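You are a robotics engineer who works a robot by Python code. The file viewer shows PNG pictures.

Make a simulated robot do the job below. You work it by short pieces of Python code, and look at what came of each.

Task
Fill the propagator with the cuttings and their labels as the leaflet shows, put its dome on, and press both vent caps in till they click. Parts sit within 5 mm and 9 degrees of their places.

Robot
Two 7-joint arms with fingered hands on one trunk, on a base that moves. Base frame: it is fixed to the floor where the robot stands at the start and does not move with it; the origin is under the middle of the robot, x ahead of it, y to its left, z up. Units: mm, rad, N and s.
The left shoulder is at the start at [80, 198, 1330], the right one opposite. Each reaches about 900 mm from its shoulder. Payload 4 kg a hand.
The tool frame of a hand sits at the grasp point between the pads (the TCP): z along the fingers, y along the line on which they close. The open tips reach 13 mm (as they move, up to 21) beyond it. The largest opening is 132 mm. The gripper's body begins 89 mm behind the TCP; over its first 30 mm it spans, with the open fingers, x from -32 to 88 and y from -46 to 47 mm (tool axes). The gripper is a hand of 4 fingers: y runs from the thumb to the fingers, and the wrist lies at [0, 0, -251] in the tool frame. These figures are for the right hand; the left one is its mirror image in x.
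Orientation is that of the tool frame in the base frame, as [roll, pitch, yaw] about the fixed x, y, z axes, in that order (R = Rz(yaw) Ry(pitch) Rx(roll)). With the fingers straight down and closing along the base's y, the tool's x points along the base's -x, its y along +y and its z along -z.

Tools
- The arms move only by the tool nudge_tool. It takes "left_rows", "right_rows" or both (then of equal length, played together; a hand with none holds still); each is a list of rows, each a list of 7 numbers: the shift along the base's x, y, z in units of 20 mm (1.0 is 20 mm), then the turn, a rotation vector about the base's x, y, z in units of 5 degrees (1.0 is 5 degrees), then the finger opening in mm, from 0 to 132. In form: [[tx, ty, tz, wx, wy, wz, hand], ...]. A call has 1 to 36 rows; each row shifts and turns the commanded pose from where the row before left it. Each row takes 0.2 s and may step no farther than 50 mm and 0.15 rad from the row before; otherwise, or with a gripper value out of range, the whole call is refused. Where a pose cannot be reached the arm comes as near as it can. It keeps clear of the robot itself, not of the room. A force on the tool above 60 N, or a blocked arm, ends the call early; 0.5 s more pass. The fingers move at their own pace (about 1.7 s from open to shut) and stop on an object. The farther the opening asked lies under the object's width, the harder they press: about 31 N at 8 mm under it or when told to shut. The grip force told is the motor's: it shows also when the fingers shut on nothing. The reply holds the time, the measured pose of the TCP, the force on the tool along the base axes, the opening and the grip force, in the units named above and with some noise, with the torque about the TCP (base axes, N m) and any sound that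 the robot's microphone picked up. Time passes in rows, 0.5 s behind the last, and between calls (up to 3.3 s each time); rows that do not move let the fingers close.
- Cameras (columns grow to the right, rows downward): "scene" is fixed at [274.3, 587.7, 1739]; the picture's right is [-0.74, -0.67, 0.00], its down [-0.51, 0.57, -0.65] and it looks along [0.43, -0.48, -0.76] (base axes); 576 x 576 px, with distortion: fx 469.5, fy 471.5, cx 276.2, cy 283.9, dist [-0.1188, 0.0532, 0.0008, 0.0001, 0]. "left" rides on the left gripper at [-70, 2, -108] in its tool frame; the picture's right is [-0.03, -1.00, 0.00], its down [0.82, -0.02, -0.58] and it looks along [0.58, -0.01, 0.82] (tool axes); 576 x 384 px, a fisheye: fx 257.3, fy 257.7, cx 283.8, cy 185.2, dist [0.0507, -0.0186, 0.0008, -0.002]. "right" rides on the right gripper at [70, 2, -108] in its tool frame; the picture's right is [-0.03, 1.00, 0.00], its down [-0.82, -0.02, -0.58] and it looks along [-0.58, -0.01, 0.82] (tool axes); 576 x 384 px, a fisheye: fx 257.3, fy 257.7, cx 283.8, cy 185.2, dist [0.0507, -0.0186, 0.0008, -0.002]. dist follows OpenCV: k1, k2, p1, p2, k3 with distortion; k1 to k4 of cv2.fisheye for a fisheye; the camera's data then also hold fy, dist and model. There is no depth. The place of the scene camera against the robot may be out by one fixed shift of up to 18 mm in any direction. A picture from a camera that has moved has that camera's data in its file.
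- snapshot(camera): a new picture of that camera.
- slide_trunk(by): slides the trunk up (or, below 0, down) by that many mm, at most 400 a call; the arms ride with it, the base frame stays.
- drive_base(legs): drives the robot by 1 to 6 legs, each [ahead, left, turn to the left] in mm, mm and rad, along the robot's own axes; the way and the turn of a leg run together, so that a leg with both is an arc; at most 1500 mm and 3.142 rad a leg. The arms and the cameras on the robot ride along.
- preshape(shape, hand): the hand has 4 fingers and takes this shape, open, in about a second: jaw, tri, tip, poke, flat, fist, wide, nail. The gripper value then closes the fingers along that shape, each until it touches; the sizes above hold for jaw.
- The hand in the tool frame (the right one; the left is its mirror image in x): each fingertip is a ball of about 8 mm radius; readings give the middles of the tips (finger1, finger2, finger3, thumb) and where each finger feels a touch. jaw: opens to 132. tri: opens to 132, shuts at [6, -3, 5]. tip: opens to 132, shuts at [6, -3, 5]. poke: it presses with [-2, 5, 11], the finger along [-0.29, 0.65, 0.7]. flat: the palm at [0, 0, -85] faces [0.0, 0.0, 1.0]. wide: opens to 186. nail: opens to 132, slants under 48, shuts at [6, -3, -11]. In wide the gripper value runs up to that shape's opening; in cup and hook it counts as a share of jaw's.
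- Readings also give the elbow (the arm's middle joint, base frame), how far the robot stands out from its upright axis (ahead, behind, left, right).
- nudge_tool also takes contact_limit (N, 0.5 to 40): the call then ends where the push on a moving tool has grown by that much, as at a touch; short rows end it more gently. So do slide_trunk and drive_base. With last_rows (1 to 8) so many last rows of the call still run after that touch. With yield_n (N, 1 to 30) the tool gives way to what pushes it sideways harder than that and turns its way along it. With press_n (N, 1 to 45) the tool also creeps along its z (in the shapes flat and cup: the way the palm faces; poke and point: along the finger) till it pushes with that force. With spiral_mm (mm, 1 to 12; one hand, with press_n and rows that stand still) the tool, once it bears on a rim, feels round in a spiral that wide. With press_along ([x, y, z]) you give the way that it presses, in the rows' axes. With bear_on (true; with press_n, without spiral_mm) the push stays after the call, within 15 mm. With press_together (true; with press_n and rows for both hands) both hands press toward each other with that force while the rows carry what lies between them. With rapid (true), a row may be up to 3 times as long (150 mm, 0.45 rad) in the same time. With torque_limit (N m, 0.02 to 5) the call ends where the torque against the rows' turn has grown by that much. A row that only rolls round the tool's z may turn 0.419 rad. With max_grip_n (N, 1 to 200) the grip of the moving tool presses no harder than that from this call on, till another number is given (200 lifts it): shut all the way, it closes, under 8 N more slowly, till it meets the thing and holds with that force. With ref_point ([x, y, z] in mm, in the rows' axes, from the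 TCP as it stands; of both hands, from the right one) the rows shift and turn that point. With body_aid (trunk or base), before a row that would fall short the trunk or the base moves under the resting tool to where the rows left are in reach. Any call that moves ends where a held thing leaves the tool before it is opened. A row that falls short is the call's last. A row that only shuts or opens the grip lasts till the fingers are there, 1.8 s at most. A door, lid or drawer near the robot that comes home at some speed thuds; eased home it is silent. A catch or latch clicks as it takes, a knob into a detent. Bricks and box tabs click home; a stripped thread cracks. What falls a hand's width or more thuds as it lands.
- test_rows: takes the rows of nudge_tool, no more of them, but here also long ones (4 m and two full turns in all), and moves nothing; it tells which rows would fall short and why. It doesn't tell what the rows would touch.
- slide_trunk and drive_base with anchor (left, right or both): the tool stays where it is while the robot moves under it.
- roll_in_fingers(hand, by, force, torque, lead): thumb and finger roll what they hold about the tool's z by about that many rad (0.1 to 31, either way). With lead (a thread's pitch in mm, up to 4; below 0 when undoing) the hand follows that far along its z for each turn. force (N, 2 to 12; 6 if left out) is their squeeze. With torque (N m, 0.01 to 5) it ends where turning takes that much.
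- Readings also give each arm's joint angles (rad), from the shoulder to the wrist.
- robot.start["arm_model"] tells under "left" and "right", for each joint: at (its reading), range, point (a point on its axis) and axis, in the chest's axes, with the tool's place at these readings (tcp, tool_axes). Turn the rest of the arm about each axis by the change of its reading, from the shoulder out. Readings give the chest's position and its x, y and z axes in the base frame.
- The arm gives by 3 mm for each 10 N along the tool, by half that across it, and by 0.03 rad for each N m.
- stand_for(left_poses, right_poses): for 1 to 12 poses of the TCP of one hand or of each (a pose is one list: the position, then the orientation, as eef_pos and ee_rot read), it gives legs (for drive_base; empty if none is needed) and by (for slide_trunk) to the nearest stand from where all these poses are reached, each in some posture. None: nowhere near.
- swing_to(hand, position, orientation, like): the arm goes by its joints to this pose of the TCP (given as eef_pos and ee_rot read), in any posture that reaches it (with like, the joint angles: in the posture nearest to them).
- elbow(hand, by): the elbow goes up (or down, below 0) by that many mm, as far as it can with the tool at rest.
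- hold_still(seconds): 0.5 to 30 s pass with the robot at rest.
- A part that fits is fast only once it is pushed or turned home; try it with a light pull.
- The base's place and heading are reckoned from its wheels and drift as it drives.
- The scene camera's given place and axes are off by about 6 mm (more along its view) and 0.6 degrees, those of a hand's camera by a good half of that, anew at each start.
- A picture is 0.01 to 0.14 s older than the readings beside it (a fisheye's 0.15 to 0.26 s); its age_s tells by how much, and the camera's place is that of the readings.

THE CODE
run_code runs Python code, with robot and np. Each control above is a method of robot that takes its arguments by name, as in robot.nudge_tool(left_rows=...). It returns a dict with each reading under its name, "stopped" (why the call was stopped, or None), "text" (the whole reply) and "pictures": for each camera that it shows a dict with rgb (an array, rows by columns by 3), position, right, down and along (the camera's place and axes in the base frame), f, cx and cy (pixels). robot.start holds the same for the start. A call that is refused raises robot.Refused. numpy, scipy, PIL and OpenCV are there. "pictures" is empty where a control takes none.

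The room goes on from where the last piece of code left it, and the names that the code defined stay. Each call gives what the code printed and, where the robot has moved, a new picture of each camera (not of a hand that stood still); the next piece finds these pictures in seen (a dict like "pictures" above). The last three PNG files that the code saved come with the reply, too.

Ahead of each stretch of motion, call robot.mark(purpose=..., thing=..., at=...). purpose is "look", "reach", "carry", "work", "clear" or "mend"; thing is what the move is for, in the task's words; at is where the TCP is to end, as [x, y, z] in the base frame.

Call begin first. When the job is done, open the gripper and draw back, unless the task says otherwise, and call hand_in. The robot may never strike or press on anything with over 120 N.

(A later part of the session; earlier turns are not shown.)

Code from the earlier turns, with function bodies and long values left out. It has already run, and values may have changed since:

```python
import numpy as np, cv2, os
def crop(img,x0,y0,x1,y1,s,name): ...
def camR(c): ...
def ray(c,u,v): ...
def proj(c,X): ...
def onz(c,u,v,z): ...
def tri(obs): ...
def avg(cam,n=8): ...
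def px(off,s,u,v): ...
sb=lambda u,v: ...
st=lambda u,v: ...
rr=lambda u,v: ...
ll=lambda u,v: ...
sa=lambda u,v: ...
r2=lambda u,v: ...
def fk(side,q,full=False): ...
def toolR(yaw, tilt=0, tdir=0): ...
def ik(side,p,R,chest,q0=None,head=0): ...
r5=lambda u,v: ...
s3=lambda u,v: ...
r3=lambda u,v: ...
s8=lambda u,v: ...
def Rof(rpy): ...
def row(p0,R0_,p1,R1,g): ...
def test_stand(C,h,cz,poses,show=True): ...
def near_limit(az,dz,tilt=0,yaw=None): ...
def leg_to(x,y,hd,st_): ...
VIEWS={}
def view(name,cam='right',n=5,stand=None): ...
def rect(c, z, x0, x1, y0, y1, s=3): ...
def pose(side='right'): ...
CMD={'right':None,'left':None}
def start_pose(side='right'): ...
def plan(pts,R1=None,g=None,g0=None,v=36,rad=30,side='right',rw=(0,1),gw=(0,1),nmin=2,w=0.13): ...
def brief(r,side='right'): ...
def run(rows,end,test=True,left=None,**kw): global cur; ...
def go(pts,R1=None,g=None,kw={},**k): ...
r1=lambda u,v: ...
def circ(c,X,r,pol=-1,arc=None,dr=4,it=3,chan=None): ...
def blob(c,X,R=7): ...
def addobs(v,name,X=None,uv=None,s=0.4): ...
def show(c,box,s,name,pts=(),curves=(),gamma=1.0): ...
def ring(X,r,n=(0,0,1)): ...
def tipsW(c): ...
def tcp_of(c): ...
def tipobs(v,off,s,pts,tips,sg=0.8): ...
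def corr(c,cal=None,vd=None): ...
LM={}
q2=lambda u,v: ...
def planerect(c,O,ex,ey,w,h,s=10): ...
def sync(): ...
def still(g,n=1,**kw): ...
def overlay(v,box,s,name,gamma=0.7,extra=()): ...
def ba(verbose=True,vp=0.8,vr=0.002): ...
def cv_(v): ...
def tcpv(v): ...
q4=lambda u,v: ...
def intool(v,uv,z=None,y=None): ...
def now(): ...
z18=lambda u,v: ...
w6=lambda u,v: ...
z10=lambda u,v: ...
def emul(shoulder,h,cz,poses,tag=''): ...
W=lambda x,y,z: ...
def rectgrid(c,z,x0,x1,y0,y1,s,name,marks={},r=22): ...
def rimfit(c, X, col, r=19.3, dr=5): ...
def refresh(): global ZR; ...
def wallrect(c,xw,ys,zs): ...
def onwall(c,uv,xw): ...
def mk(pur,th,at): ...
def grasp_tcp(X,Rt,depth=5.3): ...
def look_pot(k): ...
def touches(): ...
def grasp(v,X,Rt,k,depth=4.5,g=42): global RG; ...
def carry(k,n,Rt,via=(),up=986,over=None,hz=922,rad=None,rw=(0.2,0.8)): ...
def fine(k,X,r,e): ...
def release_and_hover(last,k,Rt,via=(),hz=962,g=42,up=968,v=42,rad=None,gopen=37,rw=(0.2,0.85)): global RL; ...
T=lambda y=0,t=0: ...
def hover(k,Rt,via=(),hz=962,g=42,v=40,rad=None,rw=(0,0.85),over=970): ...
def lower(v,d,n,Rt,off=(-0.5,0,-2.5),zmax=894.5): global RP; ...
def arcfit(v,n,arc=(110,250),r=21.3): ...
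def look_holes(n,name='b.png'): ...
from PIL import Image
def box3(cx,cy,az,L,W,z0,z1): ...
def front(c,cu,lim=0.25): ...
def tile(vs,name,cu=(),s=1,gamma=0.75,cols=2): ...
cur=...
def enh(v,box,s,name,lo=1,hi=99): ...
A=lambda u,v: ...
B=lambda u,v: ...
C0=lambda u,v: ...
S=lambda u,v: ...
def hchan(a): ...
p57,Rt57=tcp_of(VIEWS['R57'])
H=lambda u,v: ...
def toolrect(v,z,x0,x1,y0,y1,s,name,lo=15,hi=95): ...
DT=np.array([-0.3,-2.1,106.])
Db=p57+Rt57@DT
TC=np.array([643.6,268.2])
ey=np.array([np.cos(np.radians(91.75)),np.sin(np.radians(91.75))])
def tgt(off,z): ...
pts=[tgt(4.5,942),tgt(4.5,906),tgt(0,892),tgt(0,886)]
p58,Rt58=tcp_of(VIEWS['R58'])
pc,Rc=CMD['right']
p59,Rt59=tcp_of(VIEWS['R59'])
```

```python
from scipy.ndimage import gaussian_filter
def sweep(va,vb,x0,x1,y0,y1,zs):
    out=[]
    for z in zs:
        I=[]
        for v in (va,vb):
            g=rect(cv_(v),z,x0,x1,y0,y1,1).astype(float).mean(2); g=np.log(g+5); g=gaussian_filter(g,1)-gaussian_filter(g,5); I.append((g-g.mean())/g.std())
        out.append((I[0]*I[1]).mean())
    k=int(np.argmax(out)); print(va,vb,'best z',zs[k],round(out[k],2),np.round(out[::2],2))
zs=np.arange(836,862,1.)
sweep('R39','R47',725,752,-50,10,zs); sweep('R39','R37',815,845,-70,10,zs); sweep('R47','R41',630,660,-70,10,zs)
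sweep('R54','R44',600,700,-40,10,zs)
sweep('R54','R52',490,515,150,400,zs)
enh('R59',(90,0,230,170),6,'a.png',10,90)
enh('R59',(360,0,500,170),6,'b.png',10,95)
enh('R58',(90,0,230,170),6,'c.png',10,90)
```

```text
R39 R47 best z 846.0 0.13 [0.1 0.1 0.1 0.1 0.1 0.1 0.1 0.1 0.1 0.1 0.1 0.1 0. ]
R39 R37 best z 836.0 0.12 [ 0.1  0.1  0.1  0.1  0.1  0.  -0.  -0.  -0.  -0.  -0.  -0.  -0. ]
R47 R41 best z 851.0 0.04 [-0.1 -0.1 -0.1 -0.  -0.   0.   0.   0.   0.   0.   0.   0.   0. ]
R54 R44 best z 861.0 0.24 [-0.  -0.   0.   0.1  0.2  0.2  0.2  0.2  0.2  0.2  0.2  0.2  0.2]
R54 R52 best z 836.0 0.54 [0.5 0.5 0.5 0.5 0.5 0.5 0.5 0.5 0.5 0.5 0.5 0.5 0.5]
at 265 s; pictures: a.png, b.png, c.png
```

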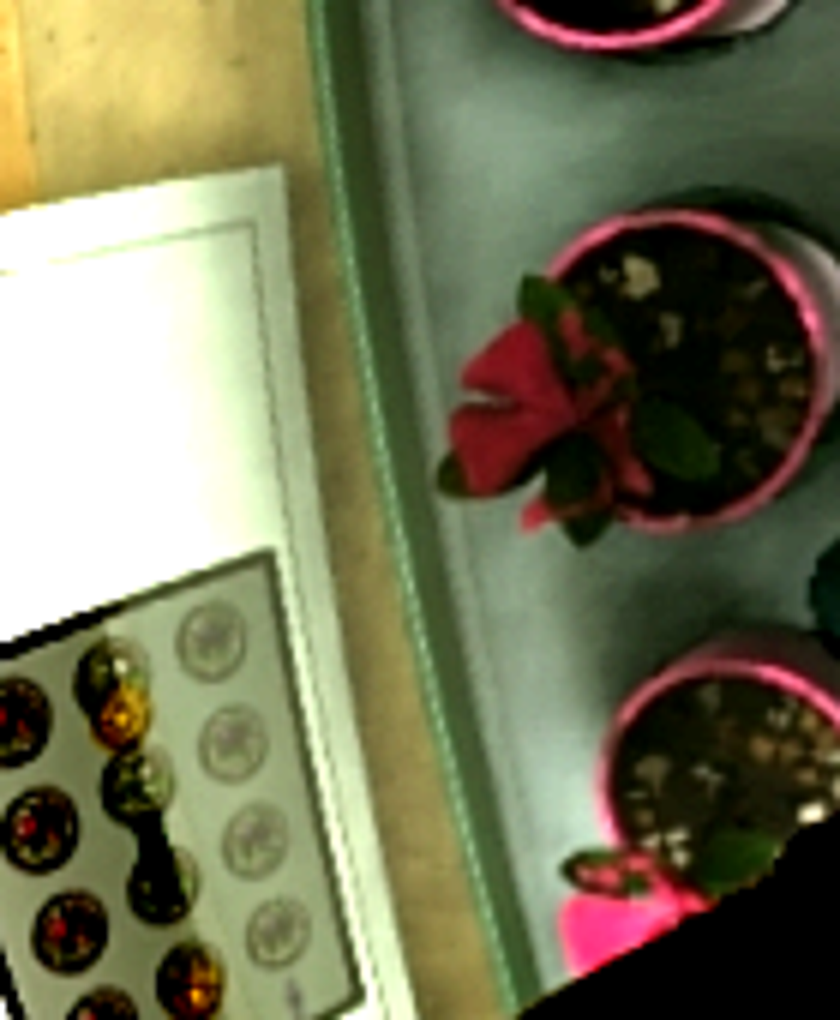

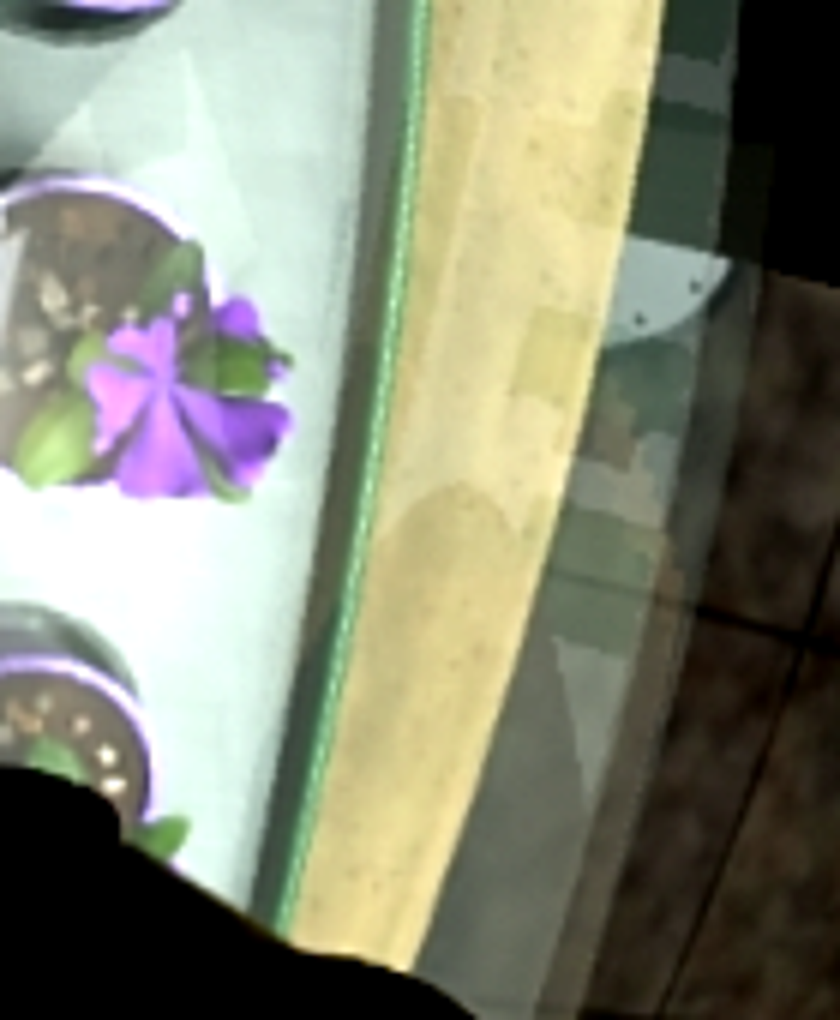

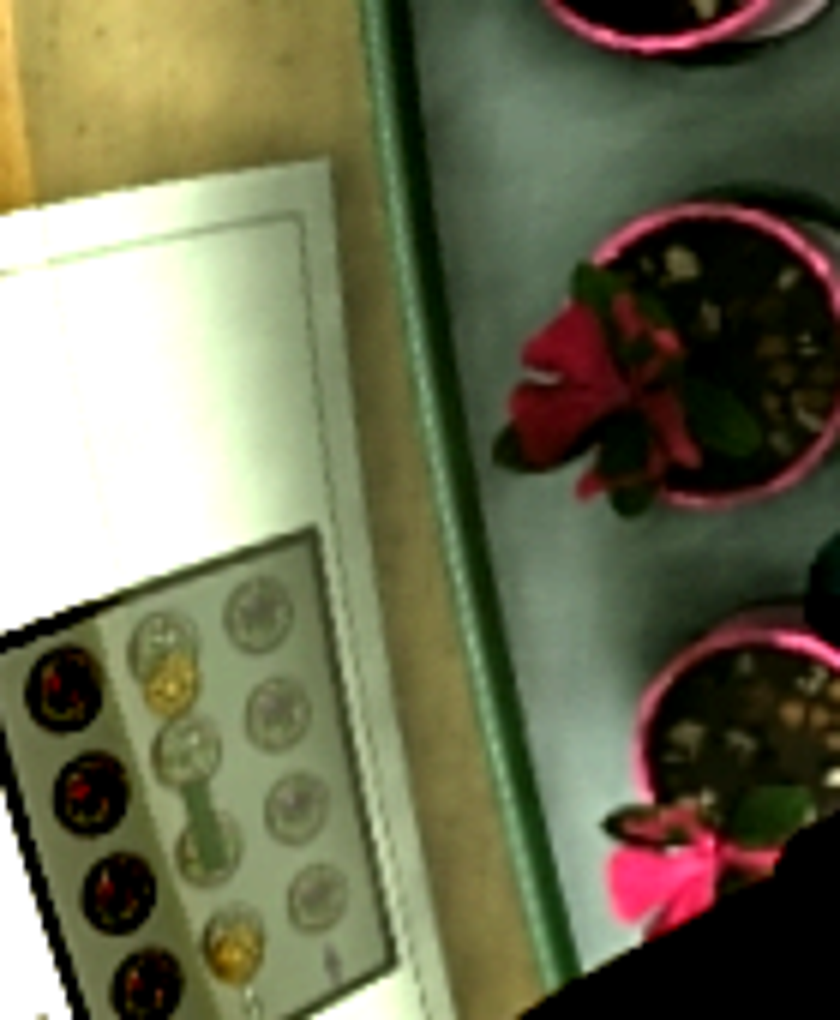

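```python
def diffv(a,b,k=6):
    A_=VIEWS[a]['rgb'].astype(float); B_=VIEWS[b]['rgb'].astype(float)
    g=np.median(A_[20:150,20:250].reshape(-1,3),0)/np.median(B_[20:150,20:250].reshape(-1,3),0)
    c=dict(cv_(a)); c['rgb']=np.clip(128+k*(A_-B_*g),0,255).astype(np.uint8); return c
c=diffv('S57','S55',5)
def dome_at(p,R,L,W,zt,zb,yaw):
    C=p+R@[-0.3,-2.1,60]; return box3(C[0],C[1],yaw,L,W,p[2]-zb,p[2]-zt)
show(c,(130,250,350,470),5,'a.png',[],[],1)
show(c,(130,250,350,470),5,'b.png',[],dome_at(p57,Rt57,299,225,22.5,112,91.8),1)
c=diffv('S55','S57',5)
show(c,(270,160,440,310),7,'c.png',[],box3(740,-224.3,-4.6,299,225,845.5,935),1)
```

```text
at 265 s; pictures: a.png, b.png, c.png
```

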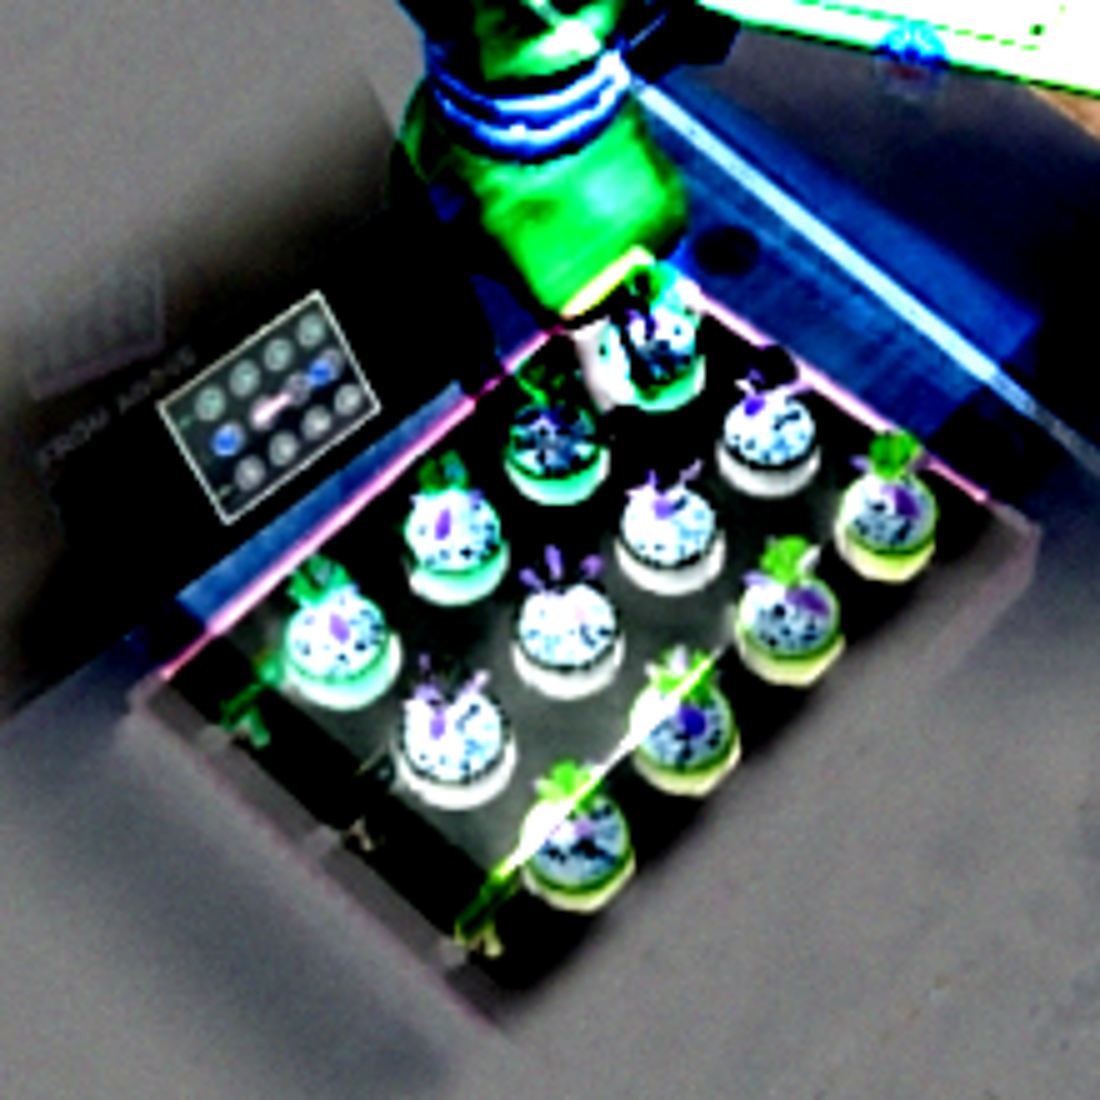

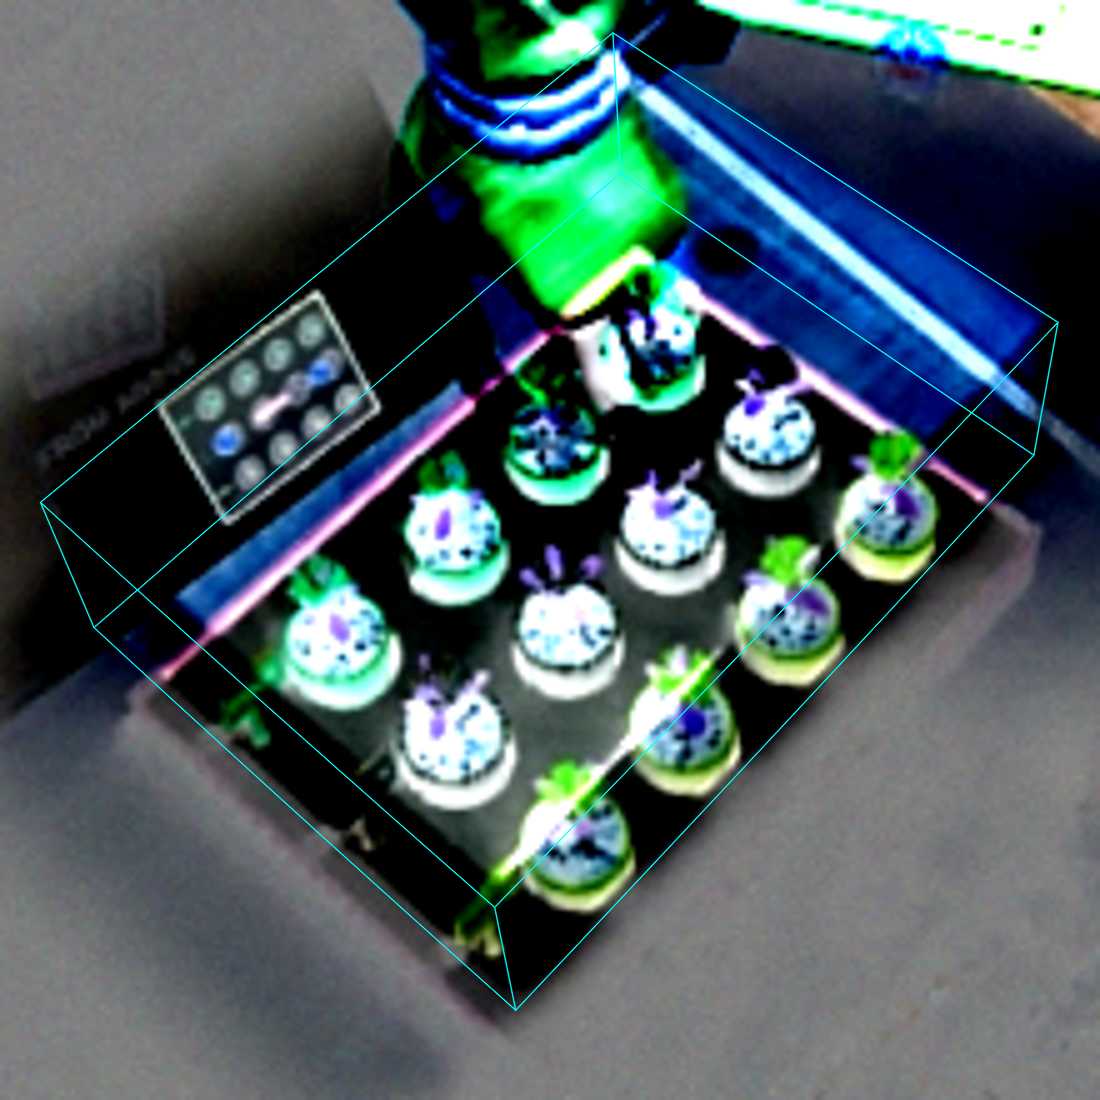

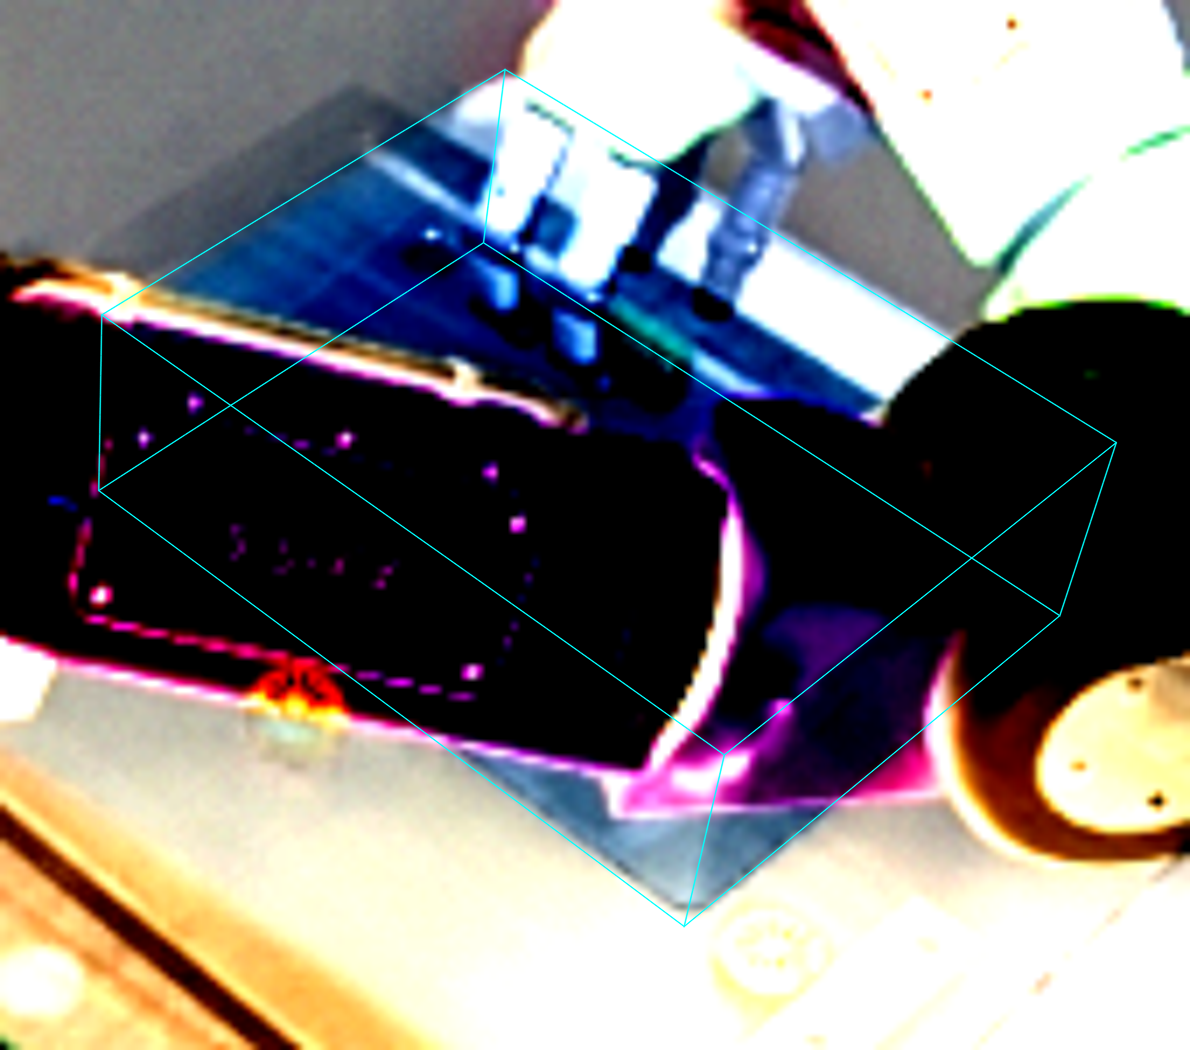

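```python
p,R=now(); print(p)
mk('work','dome',[p[0],p[1],p[2]-2])
still(0,6,press_n=12)
view('R60','right',8); print(tcp_of(VIEWS['R60'])[0])
Image.fromarray(np.clip(128+3*(VIEWS['R60']['rgb'].astype(float)-VIEWS['R59']['rgb']),0,255).astype(np.uint8)).resize((1152,768),Image.BICUBIC).save('a.png')
```

```text
[641.7 268.8 982.4]
t 266.3 stop: None pos [640.6, 267.9, 982.2] rot [-3.138, -0.003, -1.537] F [-0.6, -1.2, 8.3] T [-0.03, 0.0, 0.01] gap 13.8 grip 21.9
  tips [[17.2, 11.2, 4.9], [-18.2, 11.5, 3.9], [-17.6, -14.5, 3.7], [18.9, -13.8, 4.1]] q [-0.45, 0.11, 0.834, 0.874, 2.3, 2.293, -0.03] chest [170.9, 64.6, 1428.8]
  > right_mean force: [0.11, -0.81, 7.29]
  > right_touch: [[18.5, 7.4, 6.1], [-18.6, 6.0, 3.8], [-18.3, -9.8, 4.2], [18.8, -9.1, 3.8]]
  > right joints allow a turn about the tool's z of: [3.142, -3.142]
[643.3 268.4 982.5]
at 266 s; pictures: scene, a.png
```

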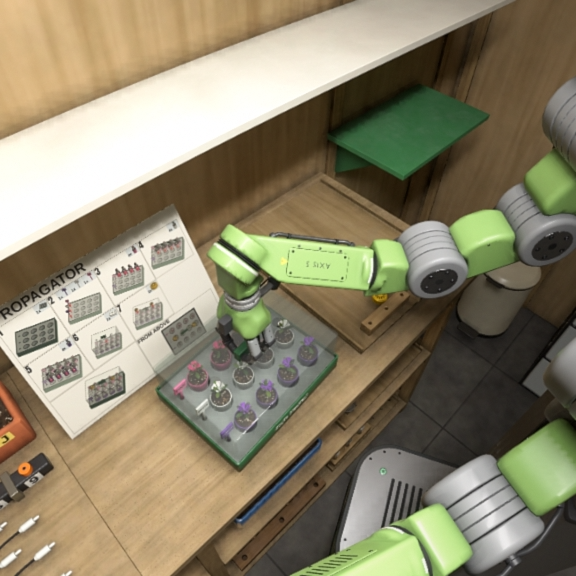

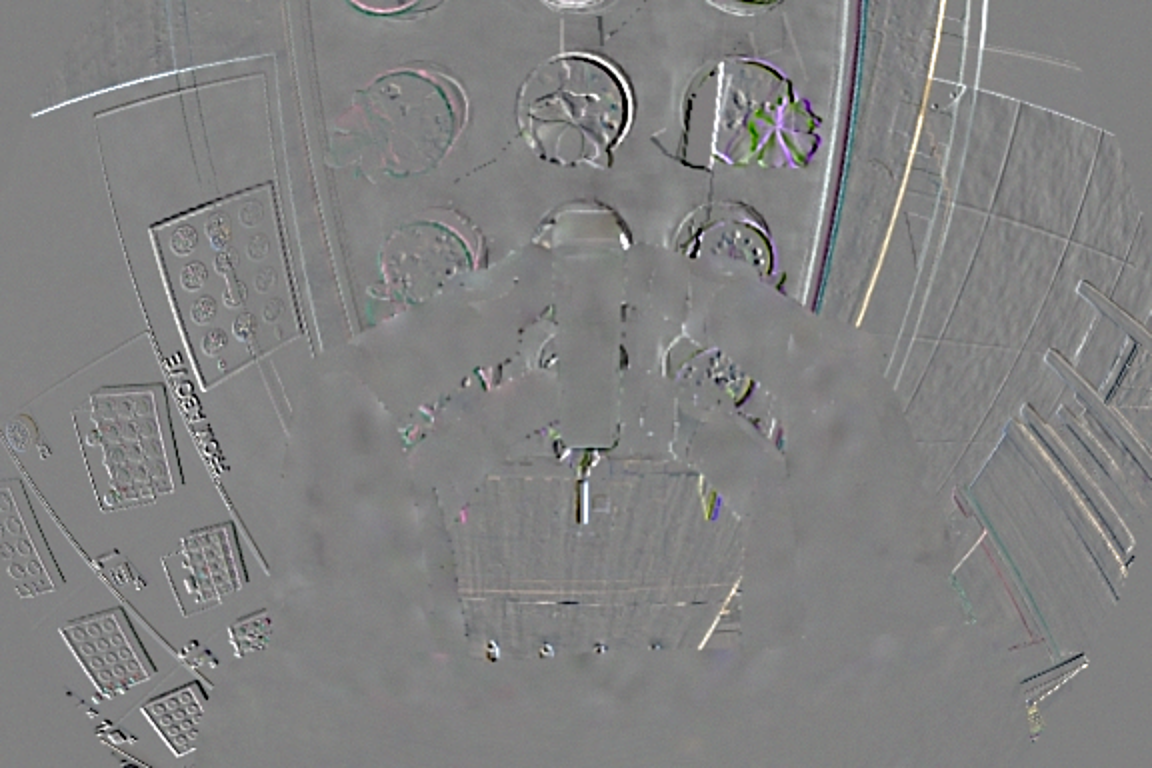

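```python
p,R=now(); print(p)
mk('clear','dome',[p[0],p[1],1002])
still(42,1,max_grip_n=22)
print('touches',touches())
assert cur['right_finger_gap']>35
p,R=now()
mk('reach','vent cap',[758,-74.5,867])
go([(p[0],p[1]-6,1004),(665,90,1004),(752,-66,935),(757.6,-74.5,897)],toolR(91.8),46,v=38,rad=[14,50,25])
view('R61','right',8); view('S61','scene',8)
c=cv_('R61'); X,r,_=circ(c,LM['capF'],17.6,chan=lambda a:a[...,2]-a[...,0]); print(X,r,_,tcp_of(VIEWS['R61'])[0])
show(c,(200,60,400,240),5,'a.png',[],[ring(X,r)],0.9)
show(cv_('S61'),(140,260,360,480),5,'b.png',[],[],0.9)
```

```text
[642.  268.1 982.3]
t 268.8 stop: None pos [640.9, 268.2, 983.1] rot [-3.14, -0.005, -1.537] F [-0.8, 0.1, -0.5] T [0.01, 0.0, -0.01] gap 41.9 grip 0.1
  tips [[17.8, 28.6, 4.6], [-18.6, 28.5, 4.9], [-17.9, -29.2, 4.8], [19.1, -28.5, 4.7]] q [-0.452, 0.106, 0.841, 0.876, 2.295, 2.302, -0.035] chest [172.9, 64.8, 1429.9]
  > right_mean force: [-0.15, 0.15, -0.15]
  > right joints allow a turn about the tool's z of: [3.142, -3.142]
touches 0
t 272.4 stop: None pos [757.1, -77.0, 889.1] rot [-3.14, -0.003, -1.537] F [-0.2, 0.8, 0.9] T [0.02, 0.0, -0.03] gap 44.8 grip 0.1
  tips [[18.2, 30.1, 5.0], [-17.4, 29.9, 5.5], [-17.4, -30.4, 4.7], [18.9, -31.2, 5.3]] q [0.358, -0.058, 0.784, 0.901, 2.485, 1.986, -0.656] chest [172.4, 63.6, 1429.7]
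  > right joints allow a turn about the tool's z of: [3.665, -2.443]
[756.7 -72.4 867.3] 17.538777052946227 0.09889703228188118 [757.  -75.6 889. ]
at 272 s; pictures: scene, right, a.png, b.png
```

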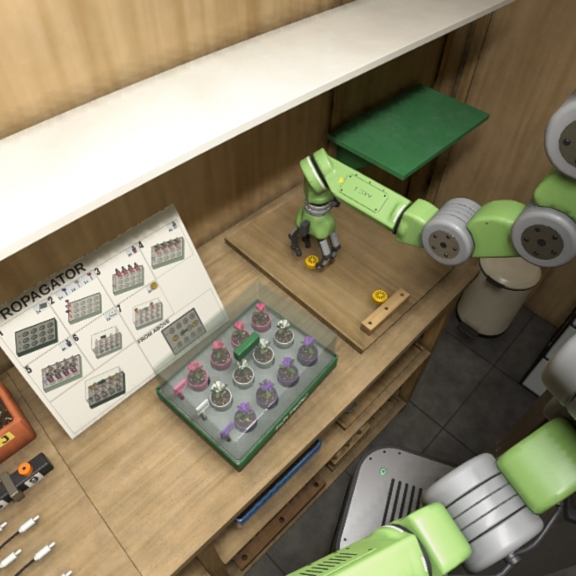

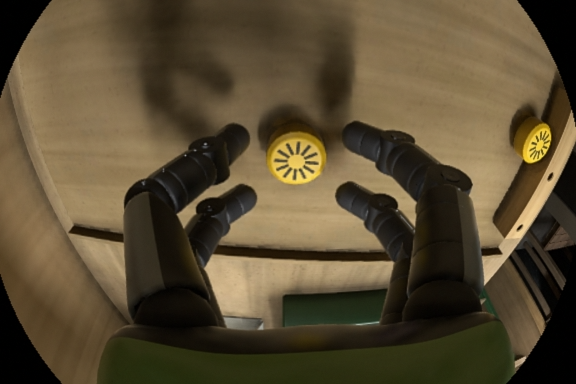

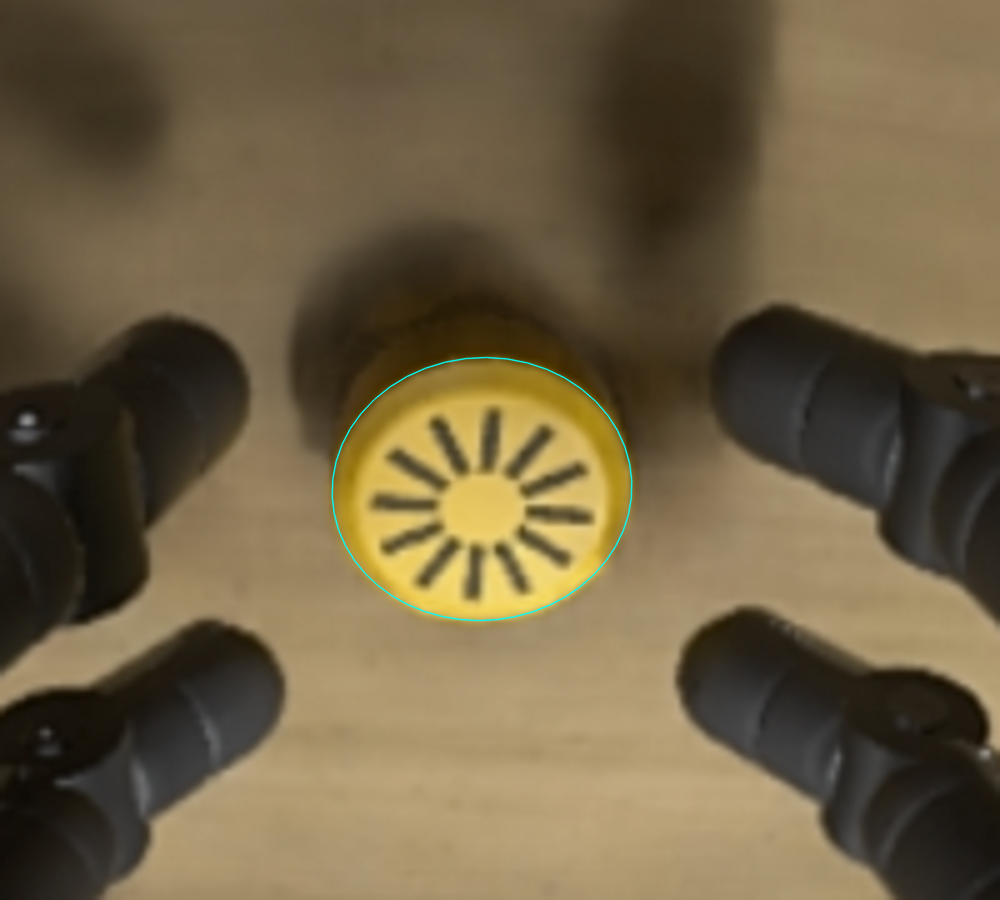

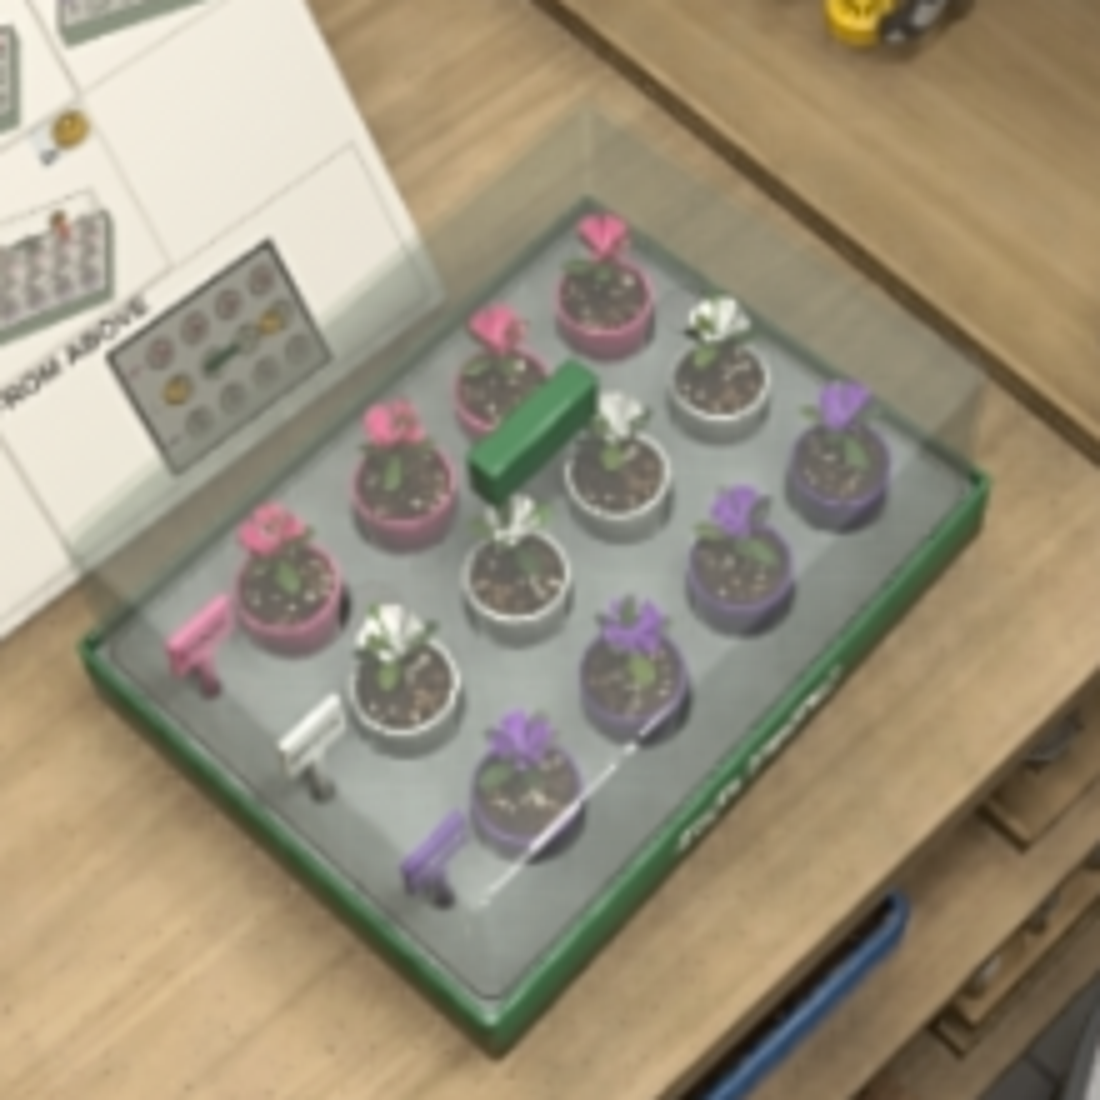

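```python
print(CMD['right'][0])
def pan(v,X,half,s,gamma=0.6,curves=()):
    c=cv_(v); u,w=np.round(proj(c,X)).astype(int); u=min(max(u,half),c['rgb'].shape[1]-half); w=min(max(w,half),c['rgb'].shape[0]-half)
    show(c,(u-half,w-half,u+half,w+half),s,'t.png',[],curves,gamma); im=np.array(Image.open('t.png').resize((480,480),Image.BICUBIC)); cv2.putText(im,v,(5,20),0,0.7,(255,255,255),2); return im
cF,cN=LM['capF'],LM['capN']
ims=[pan('R61',cF,45,6),pan('R61',cN,34,7),pan('R54',cF,22,11),pan('R54',cN,24,10),pan('S55',cF,12,20),pan('R41',cF,30,8)]
Image.fromarray(np.vstack([np.hstack(ims[:3]),np.hstack(ims[3:])])).save('a.png')
```

```text
[757.6 -74.5 897. ]
at 272 s; pictures: t.png, a.png
```

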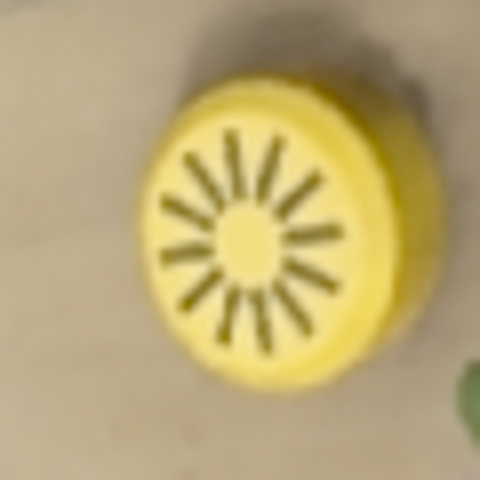

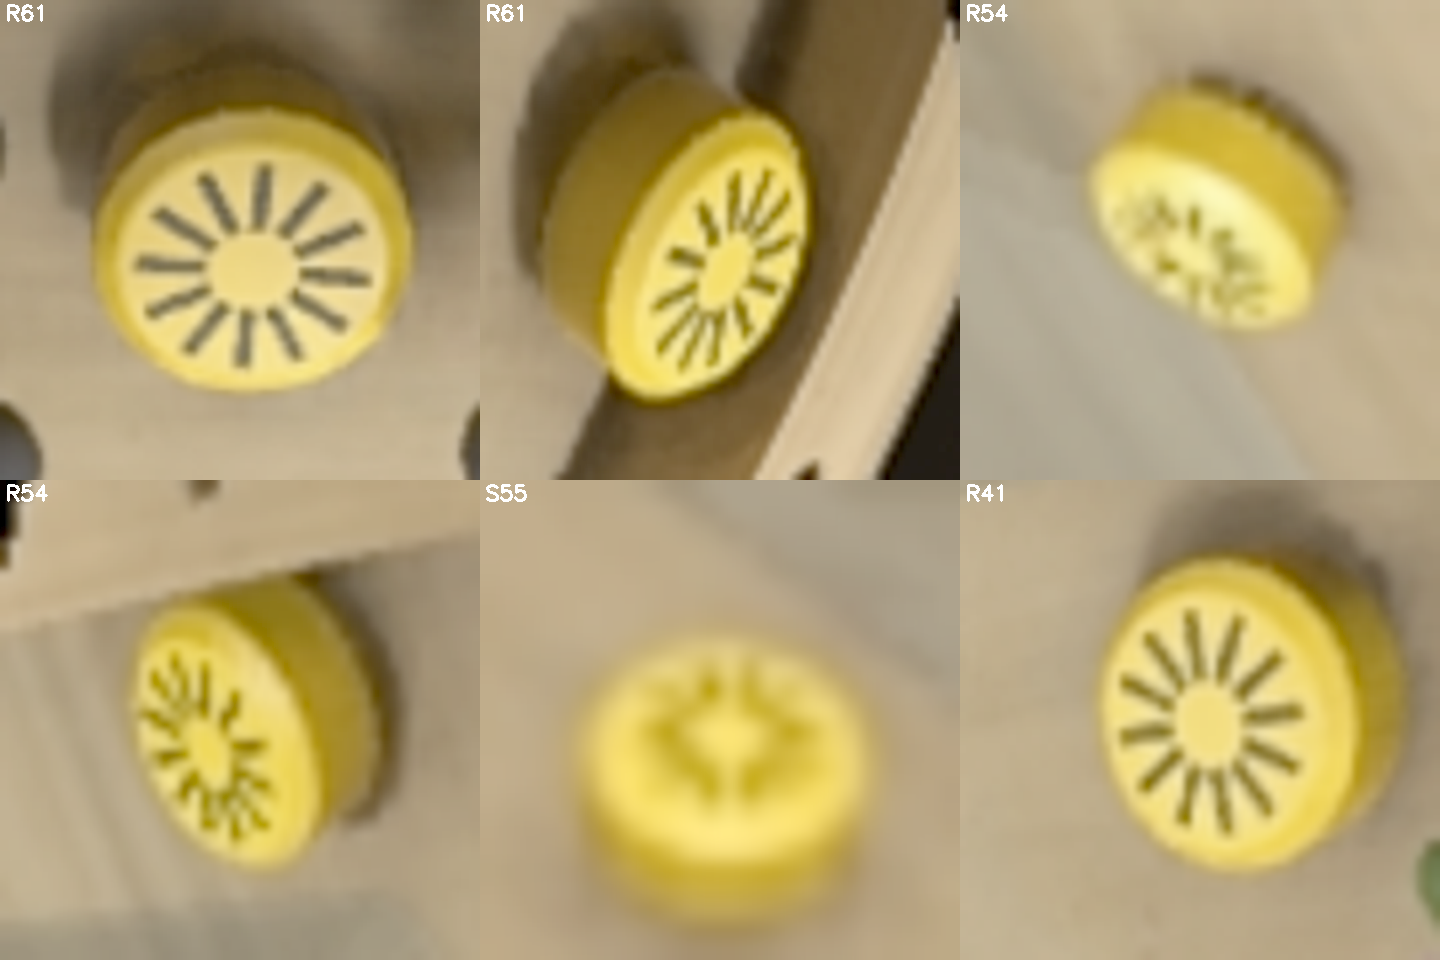

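```python
def panpx(v,X,half,u,w):
    c=cv_(v); a,b=np.round(proj(c,X)).astype(int); a=min(max(a,half),c['rgb'].shape[1]-half); b=min(max(b,half),c['rgb'].shape[0]-half)
    return (c,*px((a-half,b-half),480/(2*half),u,w))
oF=[panpx('R61',cF,45,253,267),panpx('R54',cF,22,1193-960,250),panpx('S55',cF,12,725-480,738-480),panpx('R41',cF,30,1208-960,718-480)]
oN=[panpx('R61',cN,34,728-480,270),panpx('R54',cN,24,207,750-480)]
print(tri(oF),tri(oF[:3])); print(tri(oN))
for z in (869,870,871,872): print(z,onz(*oF[0],z),onz(*oN[0],z))
def capmodel(o,zt):
    X=onz(*o,zt); return [ring(X,15),ring(X-[0,0,3.5],17.5),ring(X-[0,0,17],16),ring([X[0],X[1],846],11.5)]
zt=870.5
ims=[pan('R61',cF,45,6,0.5,capmodel(oF[0],zt)),pan('R61',cN,34,7,0.6,capmodel(oN[0],zt)),pan('R54',cF,22,11,0.6,capmodel(oF[1],zt)),pan('R54',cN,24,10,0.6,capmodel(oN[1],zt)),pan('S55',cF,12,20,0.6,capmodel(oF[2],zt)),pan('R41',cF,30,8,0.6,capmodel(oF[3],zt))]
Image.fromarray(np.vstack([np.hstack(ims[:3]),np.hstack(ims[3:])])).save('a.png')
```

```text
(array([756.5, -73.7, 869. ]), [array([ 0.5, -2.4]), array([ 0.1, -0.1]), array([ 0.2, -0.2]), array([-0.4,  2. ])]) (array([756.3, -72.8, 869.7]), [array([ 0.8, -0.4]), array([0.4, 0.2]), array([ 0. , -0.1])])
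(array([565.9, -94.5, 870.2]), [array([ 0.8, -0.1]), array([0.5, 0. ])])
869 [756.8 -72.2 869. ] [565.1 -93.9 869. ]
870 [756.8 -72.7 870. ] [566.6 -94.3 870. ]
871 [756.9 -73.3 871. ] [568.2 -94.7 871. ]
872 [756.9 -73.9 872. ] [569.7 -95.  872. ]
at 272 s; pictures: t.png, a.png
```

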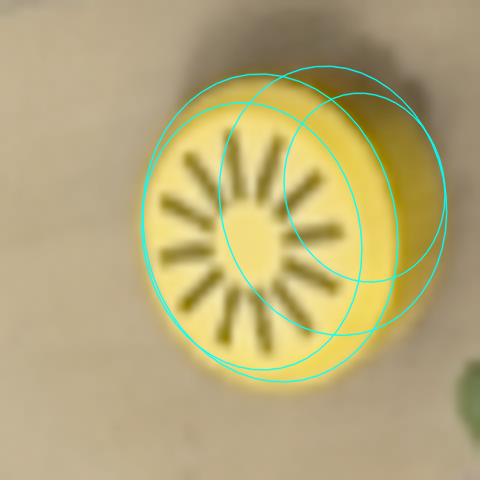

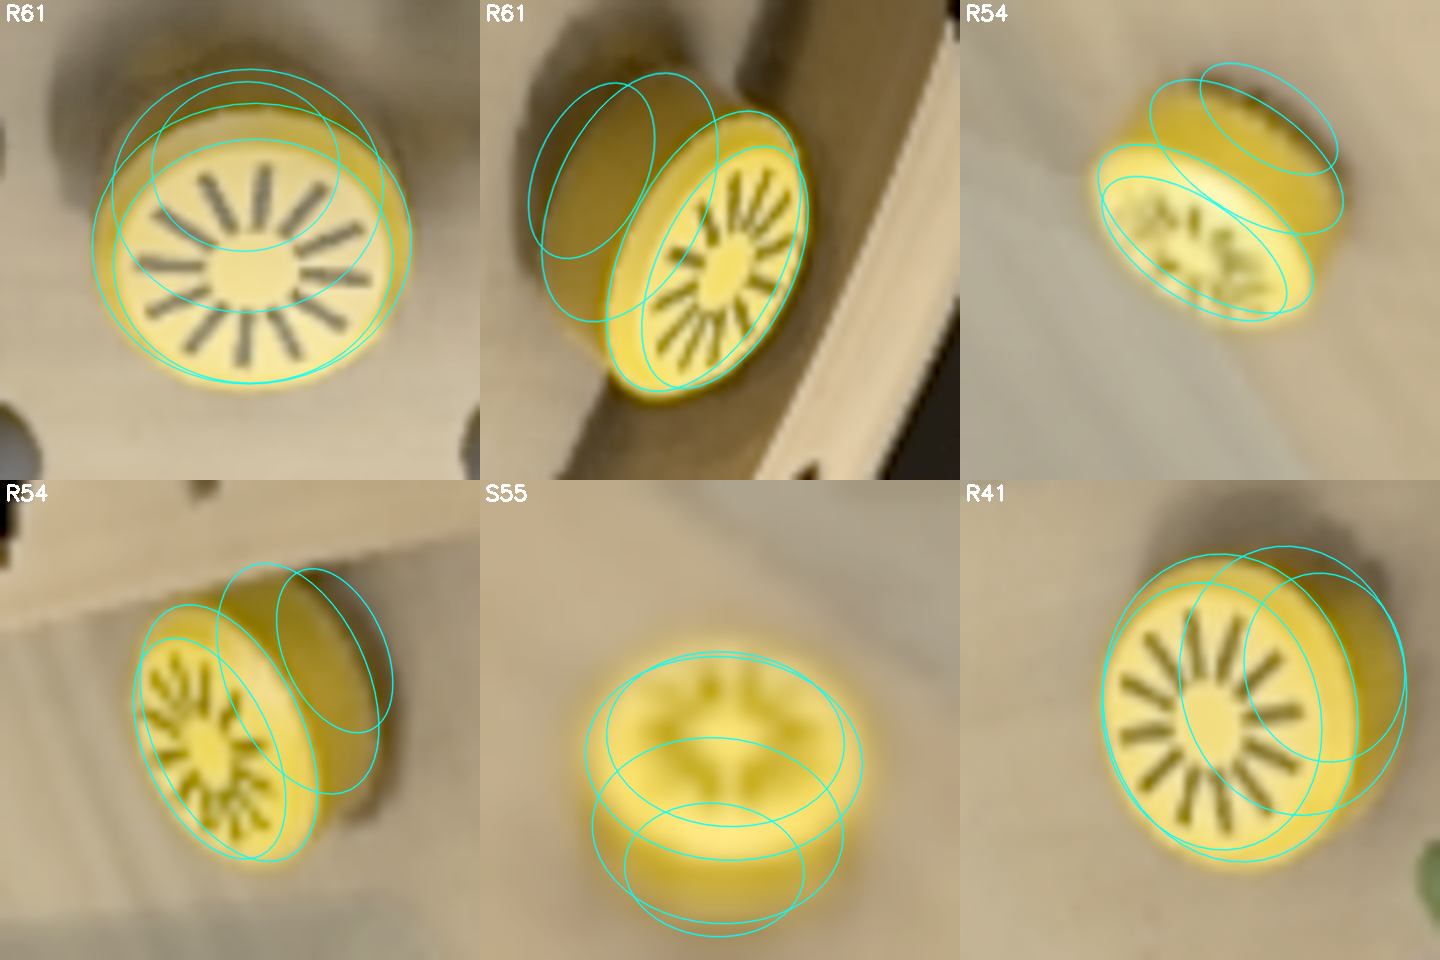

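```python
p61,Rt61=tcp_of(VIEWS['R61']); X=onz(*oF[0],870)
d=np.array([X[0]-0.6,X[1],867.5])-p61; print(d)
p,R=now()
mk('reach','vent cap',p+d)
go([p+d*[1,1,0.3],p+d],None,42,kw=dict(contact_limit=4),v=9,rad=6)
if not cur['stopped']:
    still(0,1,max_grip_n=16)
view('R62','right',6); print(tcp_of(VIEWS['R62'])[0])
show(cv_('R62'),(200,60,400,240),5,'a.png',[],[],0.7)
```

```text
[ -0.8   2.9 -21.5]
t 273.8 stop: None pos [756.4, -73.2, 869.7] rot [-3.14, -0.003, -1.537] F [-0.3, 0.2, -0.3] T [0.03, 0.01, 0.0] gap 41.6 grip 0.0
  tips [[18.0, 28.4, 4.7], [-17.2, 29.0, 5.1], [-17.9, -28.7, 4.8], [19.0, -29.4, 5.2]] q [0.349, -0.035, 0.724, 0.885, 2.522, 1.915, -0.611] chest [172.3, 63.6, 1429.7]
  > right joints allow a turn about the tool's z of: [3.665, -2.443]
t 275.3 stop: None pos [755.4, -72.7, 867.3] rot [-3.14, -0.003, -1.537] F [-0.3, 0.3, -0.4] T [0.0, -0.03, -0.02] gap 13.0 grip 11.5
  tips [[18.2, 14.3, 4.7], [-17.6, 14.9, 5.0], [-18.1, -14.2, 4.4], [18.9, -12.9, 5.0]] q [0.349, -0.033, 0.723, 0.885, 2.522, 1.911, -0.609] chest [172.3, 63.7, 1429.7]
  > right_mean force: [-0.22, -0.13, -0.02]
  > right_touch: [[15.1, 10.2, 4.7], [-14.9, 11.2, 4.9], [-14.0, -10.8, 5.0], [14.6, -9.7, 5.2]]
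  > right joints allow a turn about the tool's z of: [3.665, -2.443]
[756.8 -70.8 867.9]
at 275 s; pictures: scene, right, a.png
```

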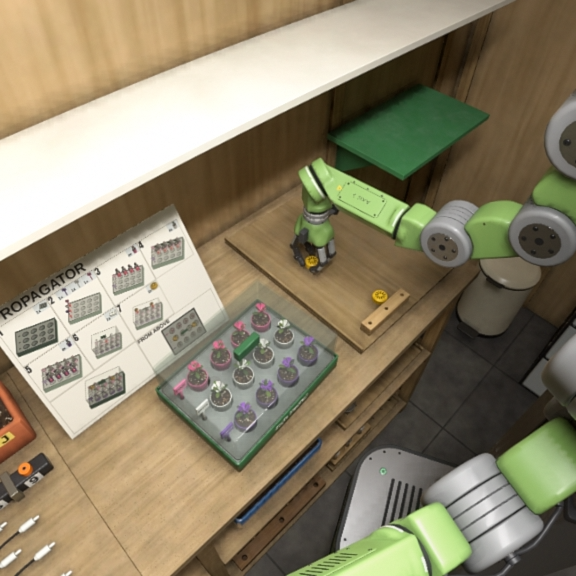

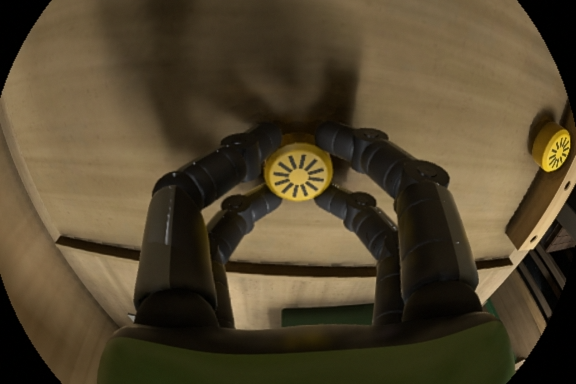

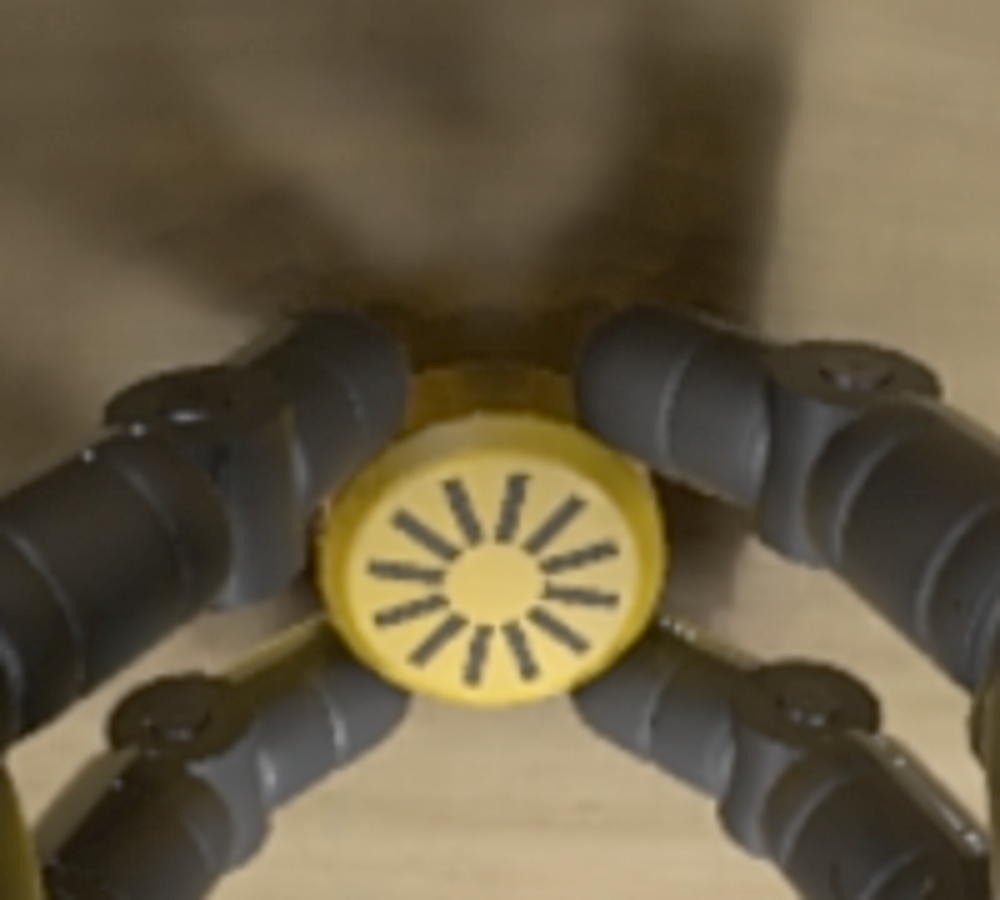

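```python
for z in (-1.5,-2.5,-3.5): print(z,intool('R62',px((200,60),5,495,583),z))
mk('carry','vent cap',[647,178,972])
pc,Rc=CMD['right']
go([(pc[0],pc[1],915),(675,40,1005),(647,177,1015)],None,0,v=36,rad=[25,40])
view('R63','right',10); view('S63','scene',8); print(tcp_of(VIEWS['R63'])[0])
show(cv_('R63'),(200,40,400,260),5,'a.png',[],[ring([647.1,178,960.4],11.8)],0.9)
enh('R63',(230,50,370,170),8,'b.png',25,99)
```

```text
-1.5 [-0.3  0.6 -1.5]
-2.5 [ 0.4  0.5 -2.5]
-3.5 [ 1.1  0.5 -3.5]
t 278.8 stop: None pos [645.0, 178.1, 1015.7] rot [3.14, 0.0, -1.539] F [0.2, 0.3, 0.6] T [0.04, 0.01, 0.0] gap 11.2 grip 10.9
  tips [[17.8, 11.7, 4.0], [-18.0, 13.0, 3.8], [-18.0, -15.1, 5.2], [20.6, -8.7, 3.8]] q [-0.297, -0.194, 1.1, 1.031, 2.152, 2.512, -0.337] chest [172.6, 64.3, 1432.4]
  > right_touch: [[14.7, 7.9, 4.2], [-14.9, 9.2, 4.1], [-15.4, -11.8, 5.1], [15.7, -7.4, 3.8]]
  > right joints allow a turn about the tool's z of: [3.491, -2.793]
[ 647.2  178.5 1015.7]
at 279 s; pictures: scene, right, a.png, b.png
```

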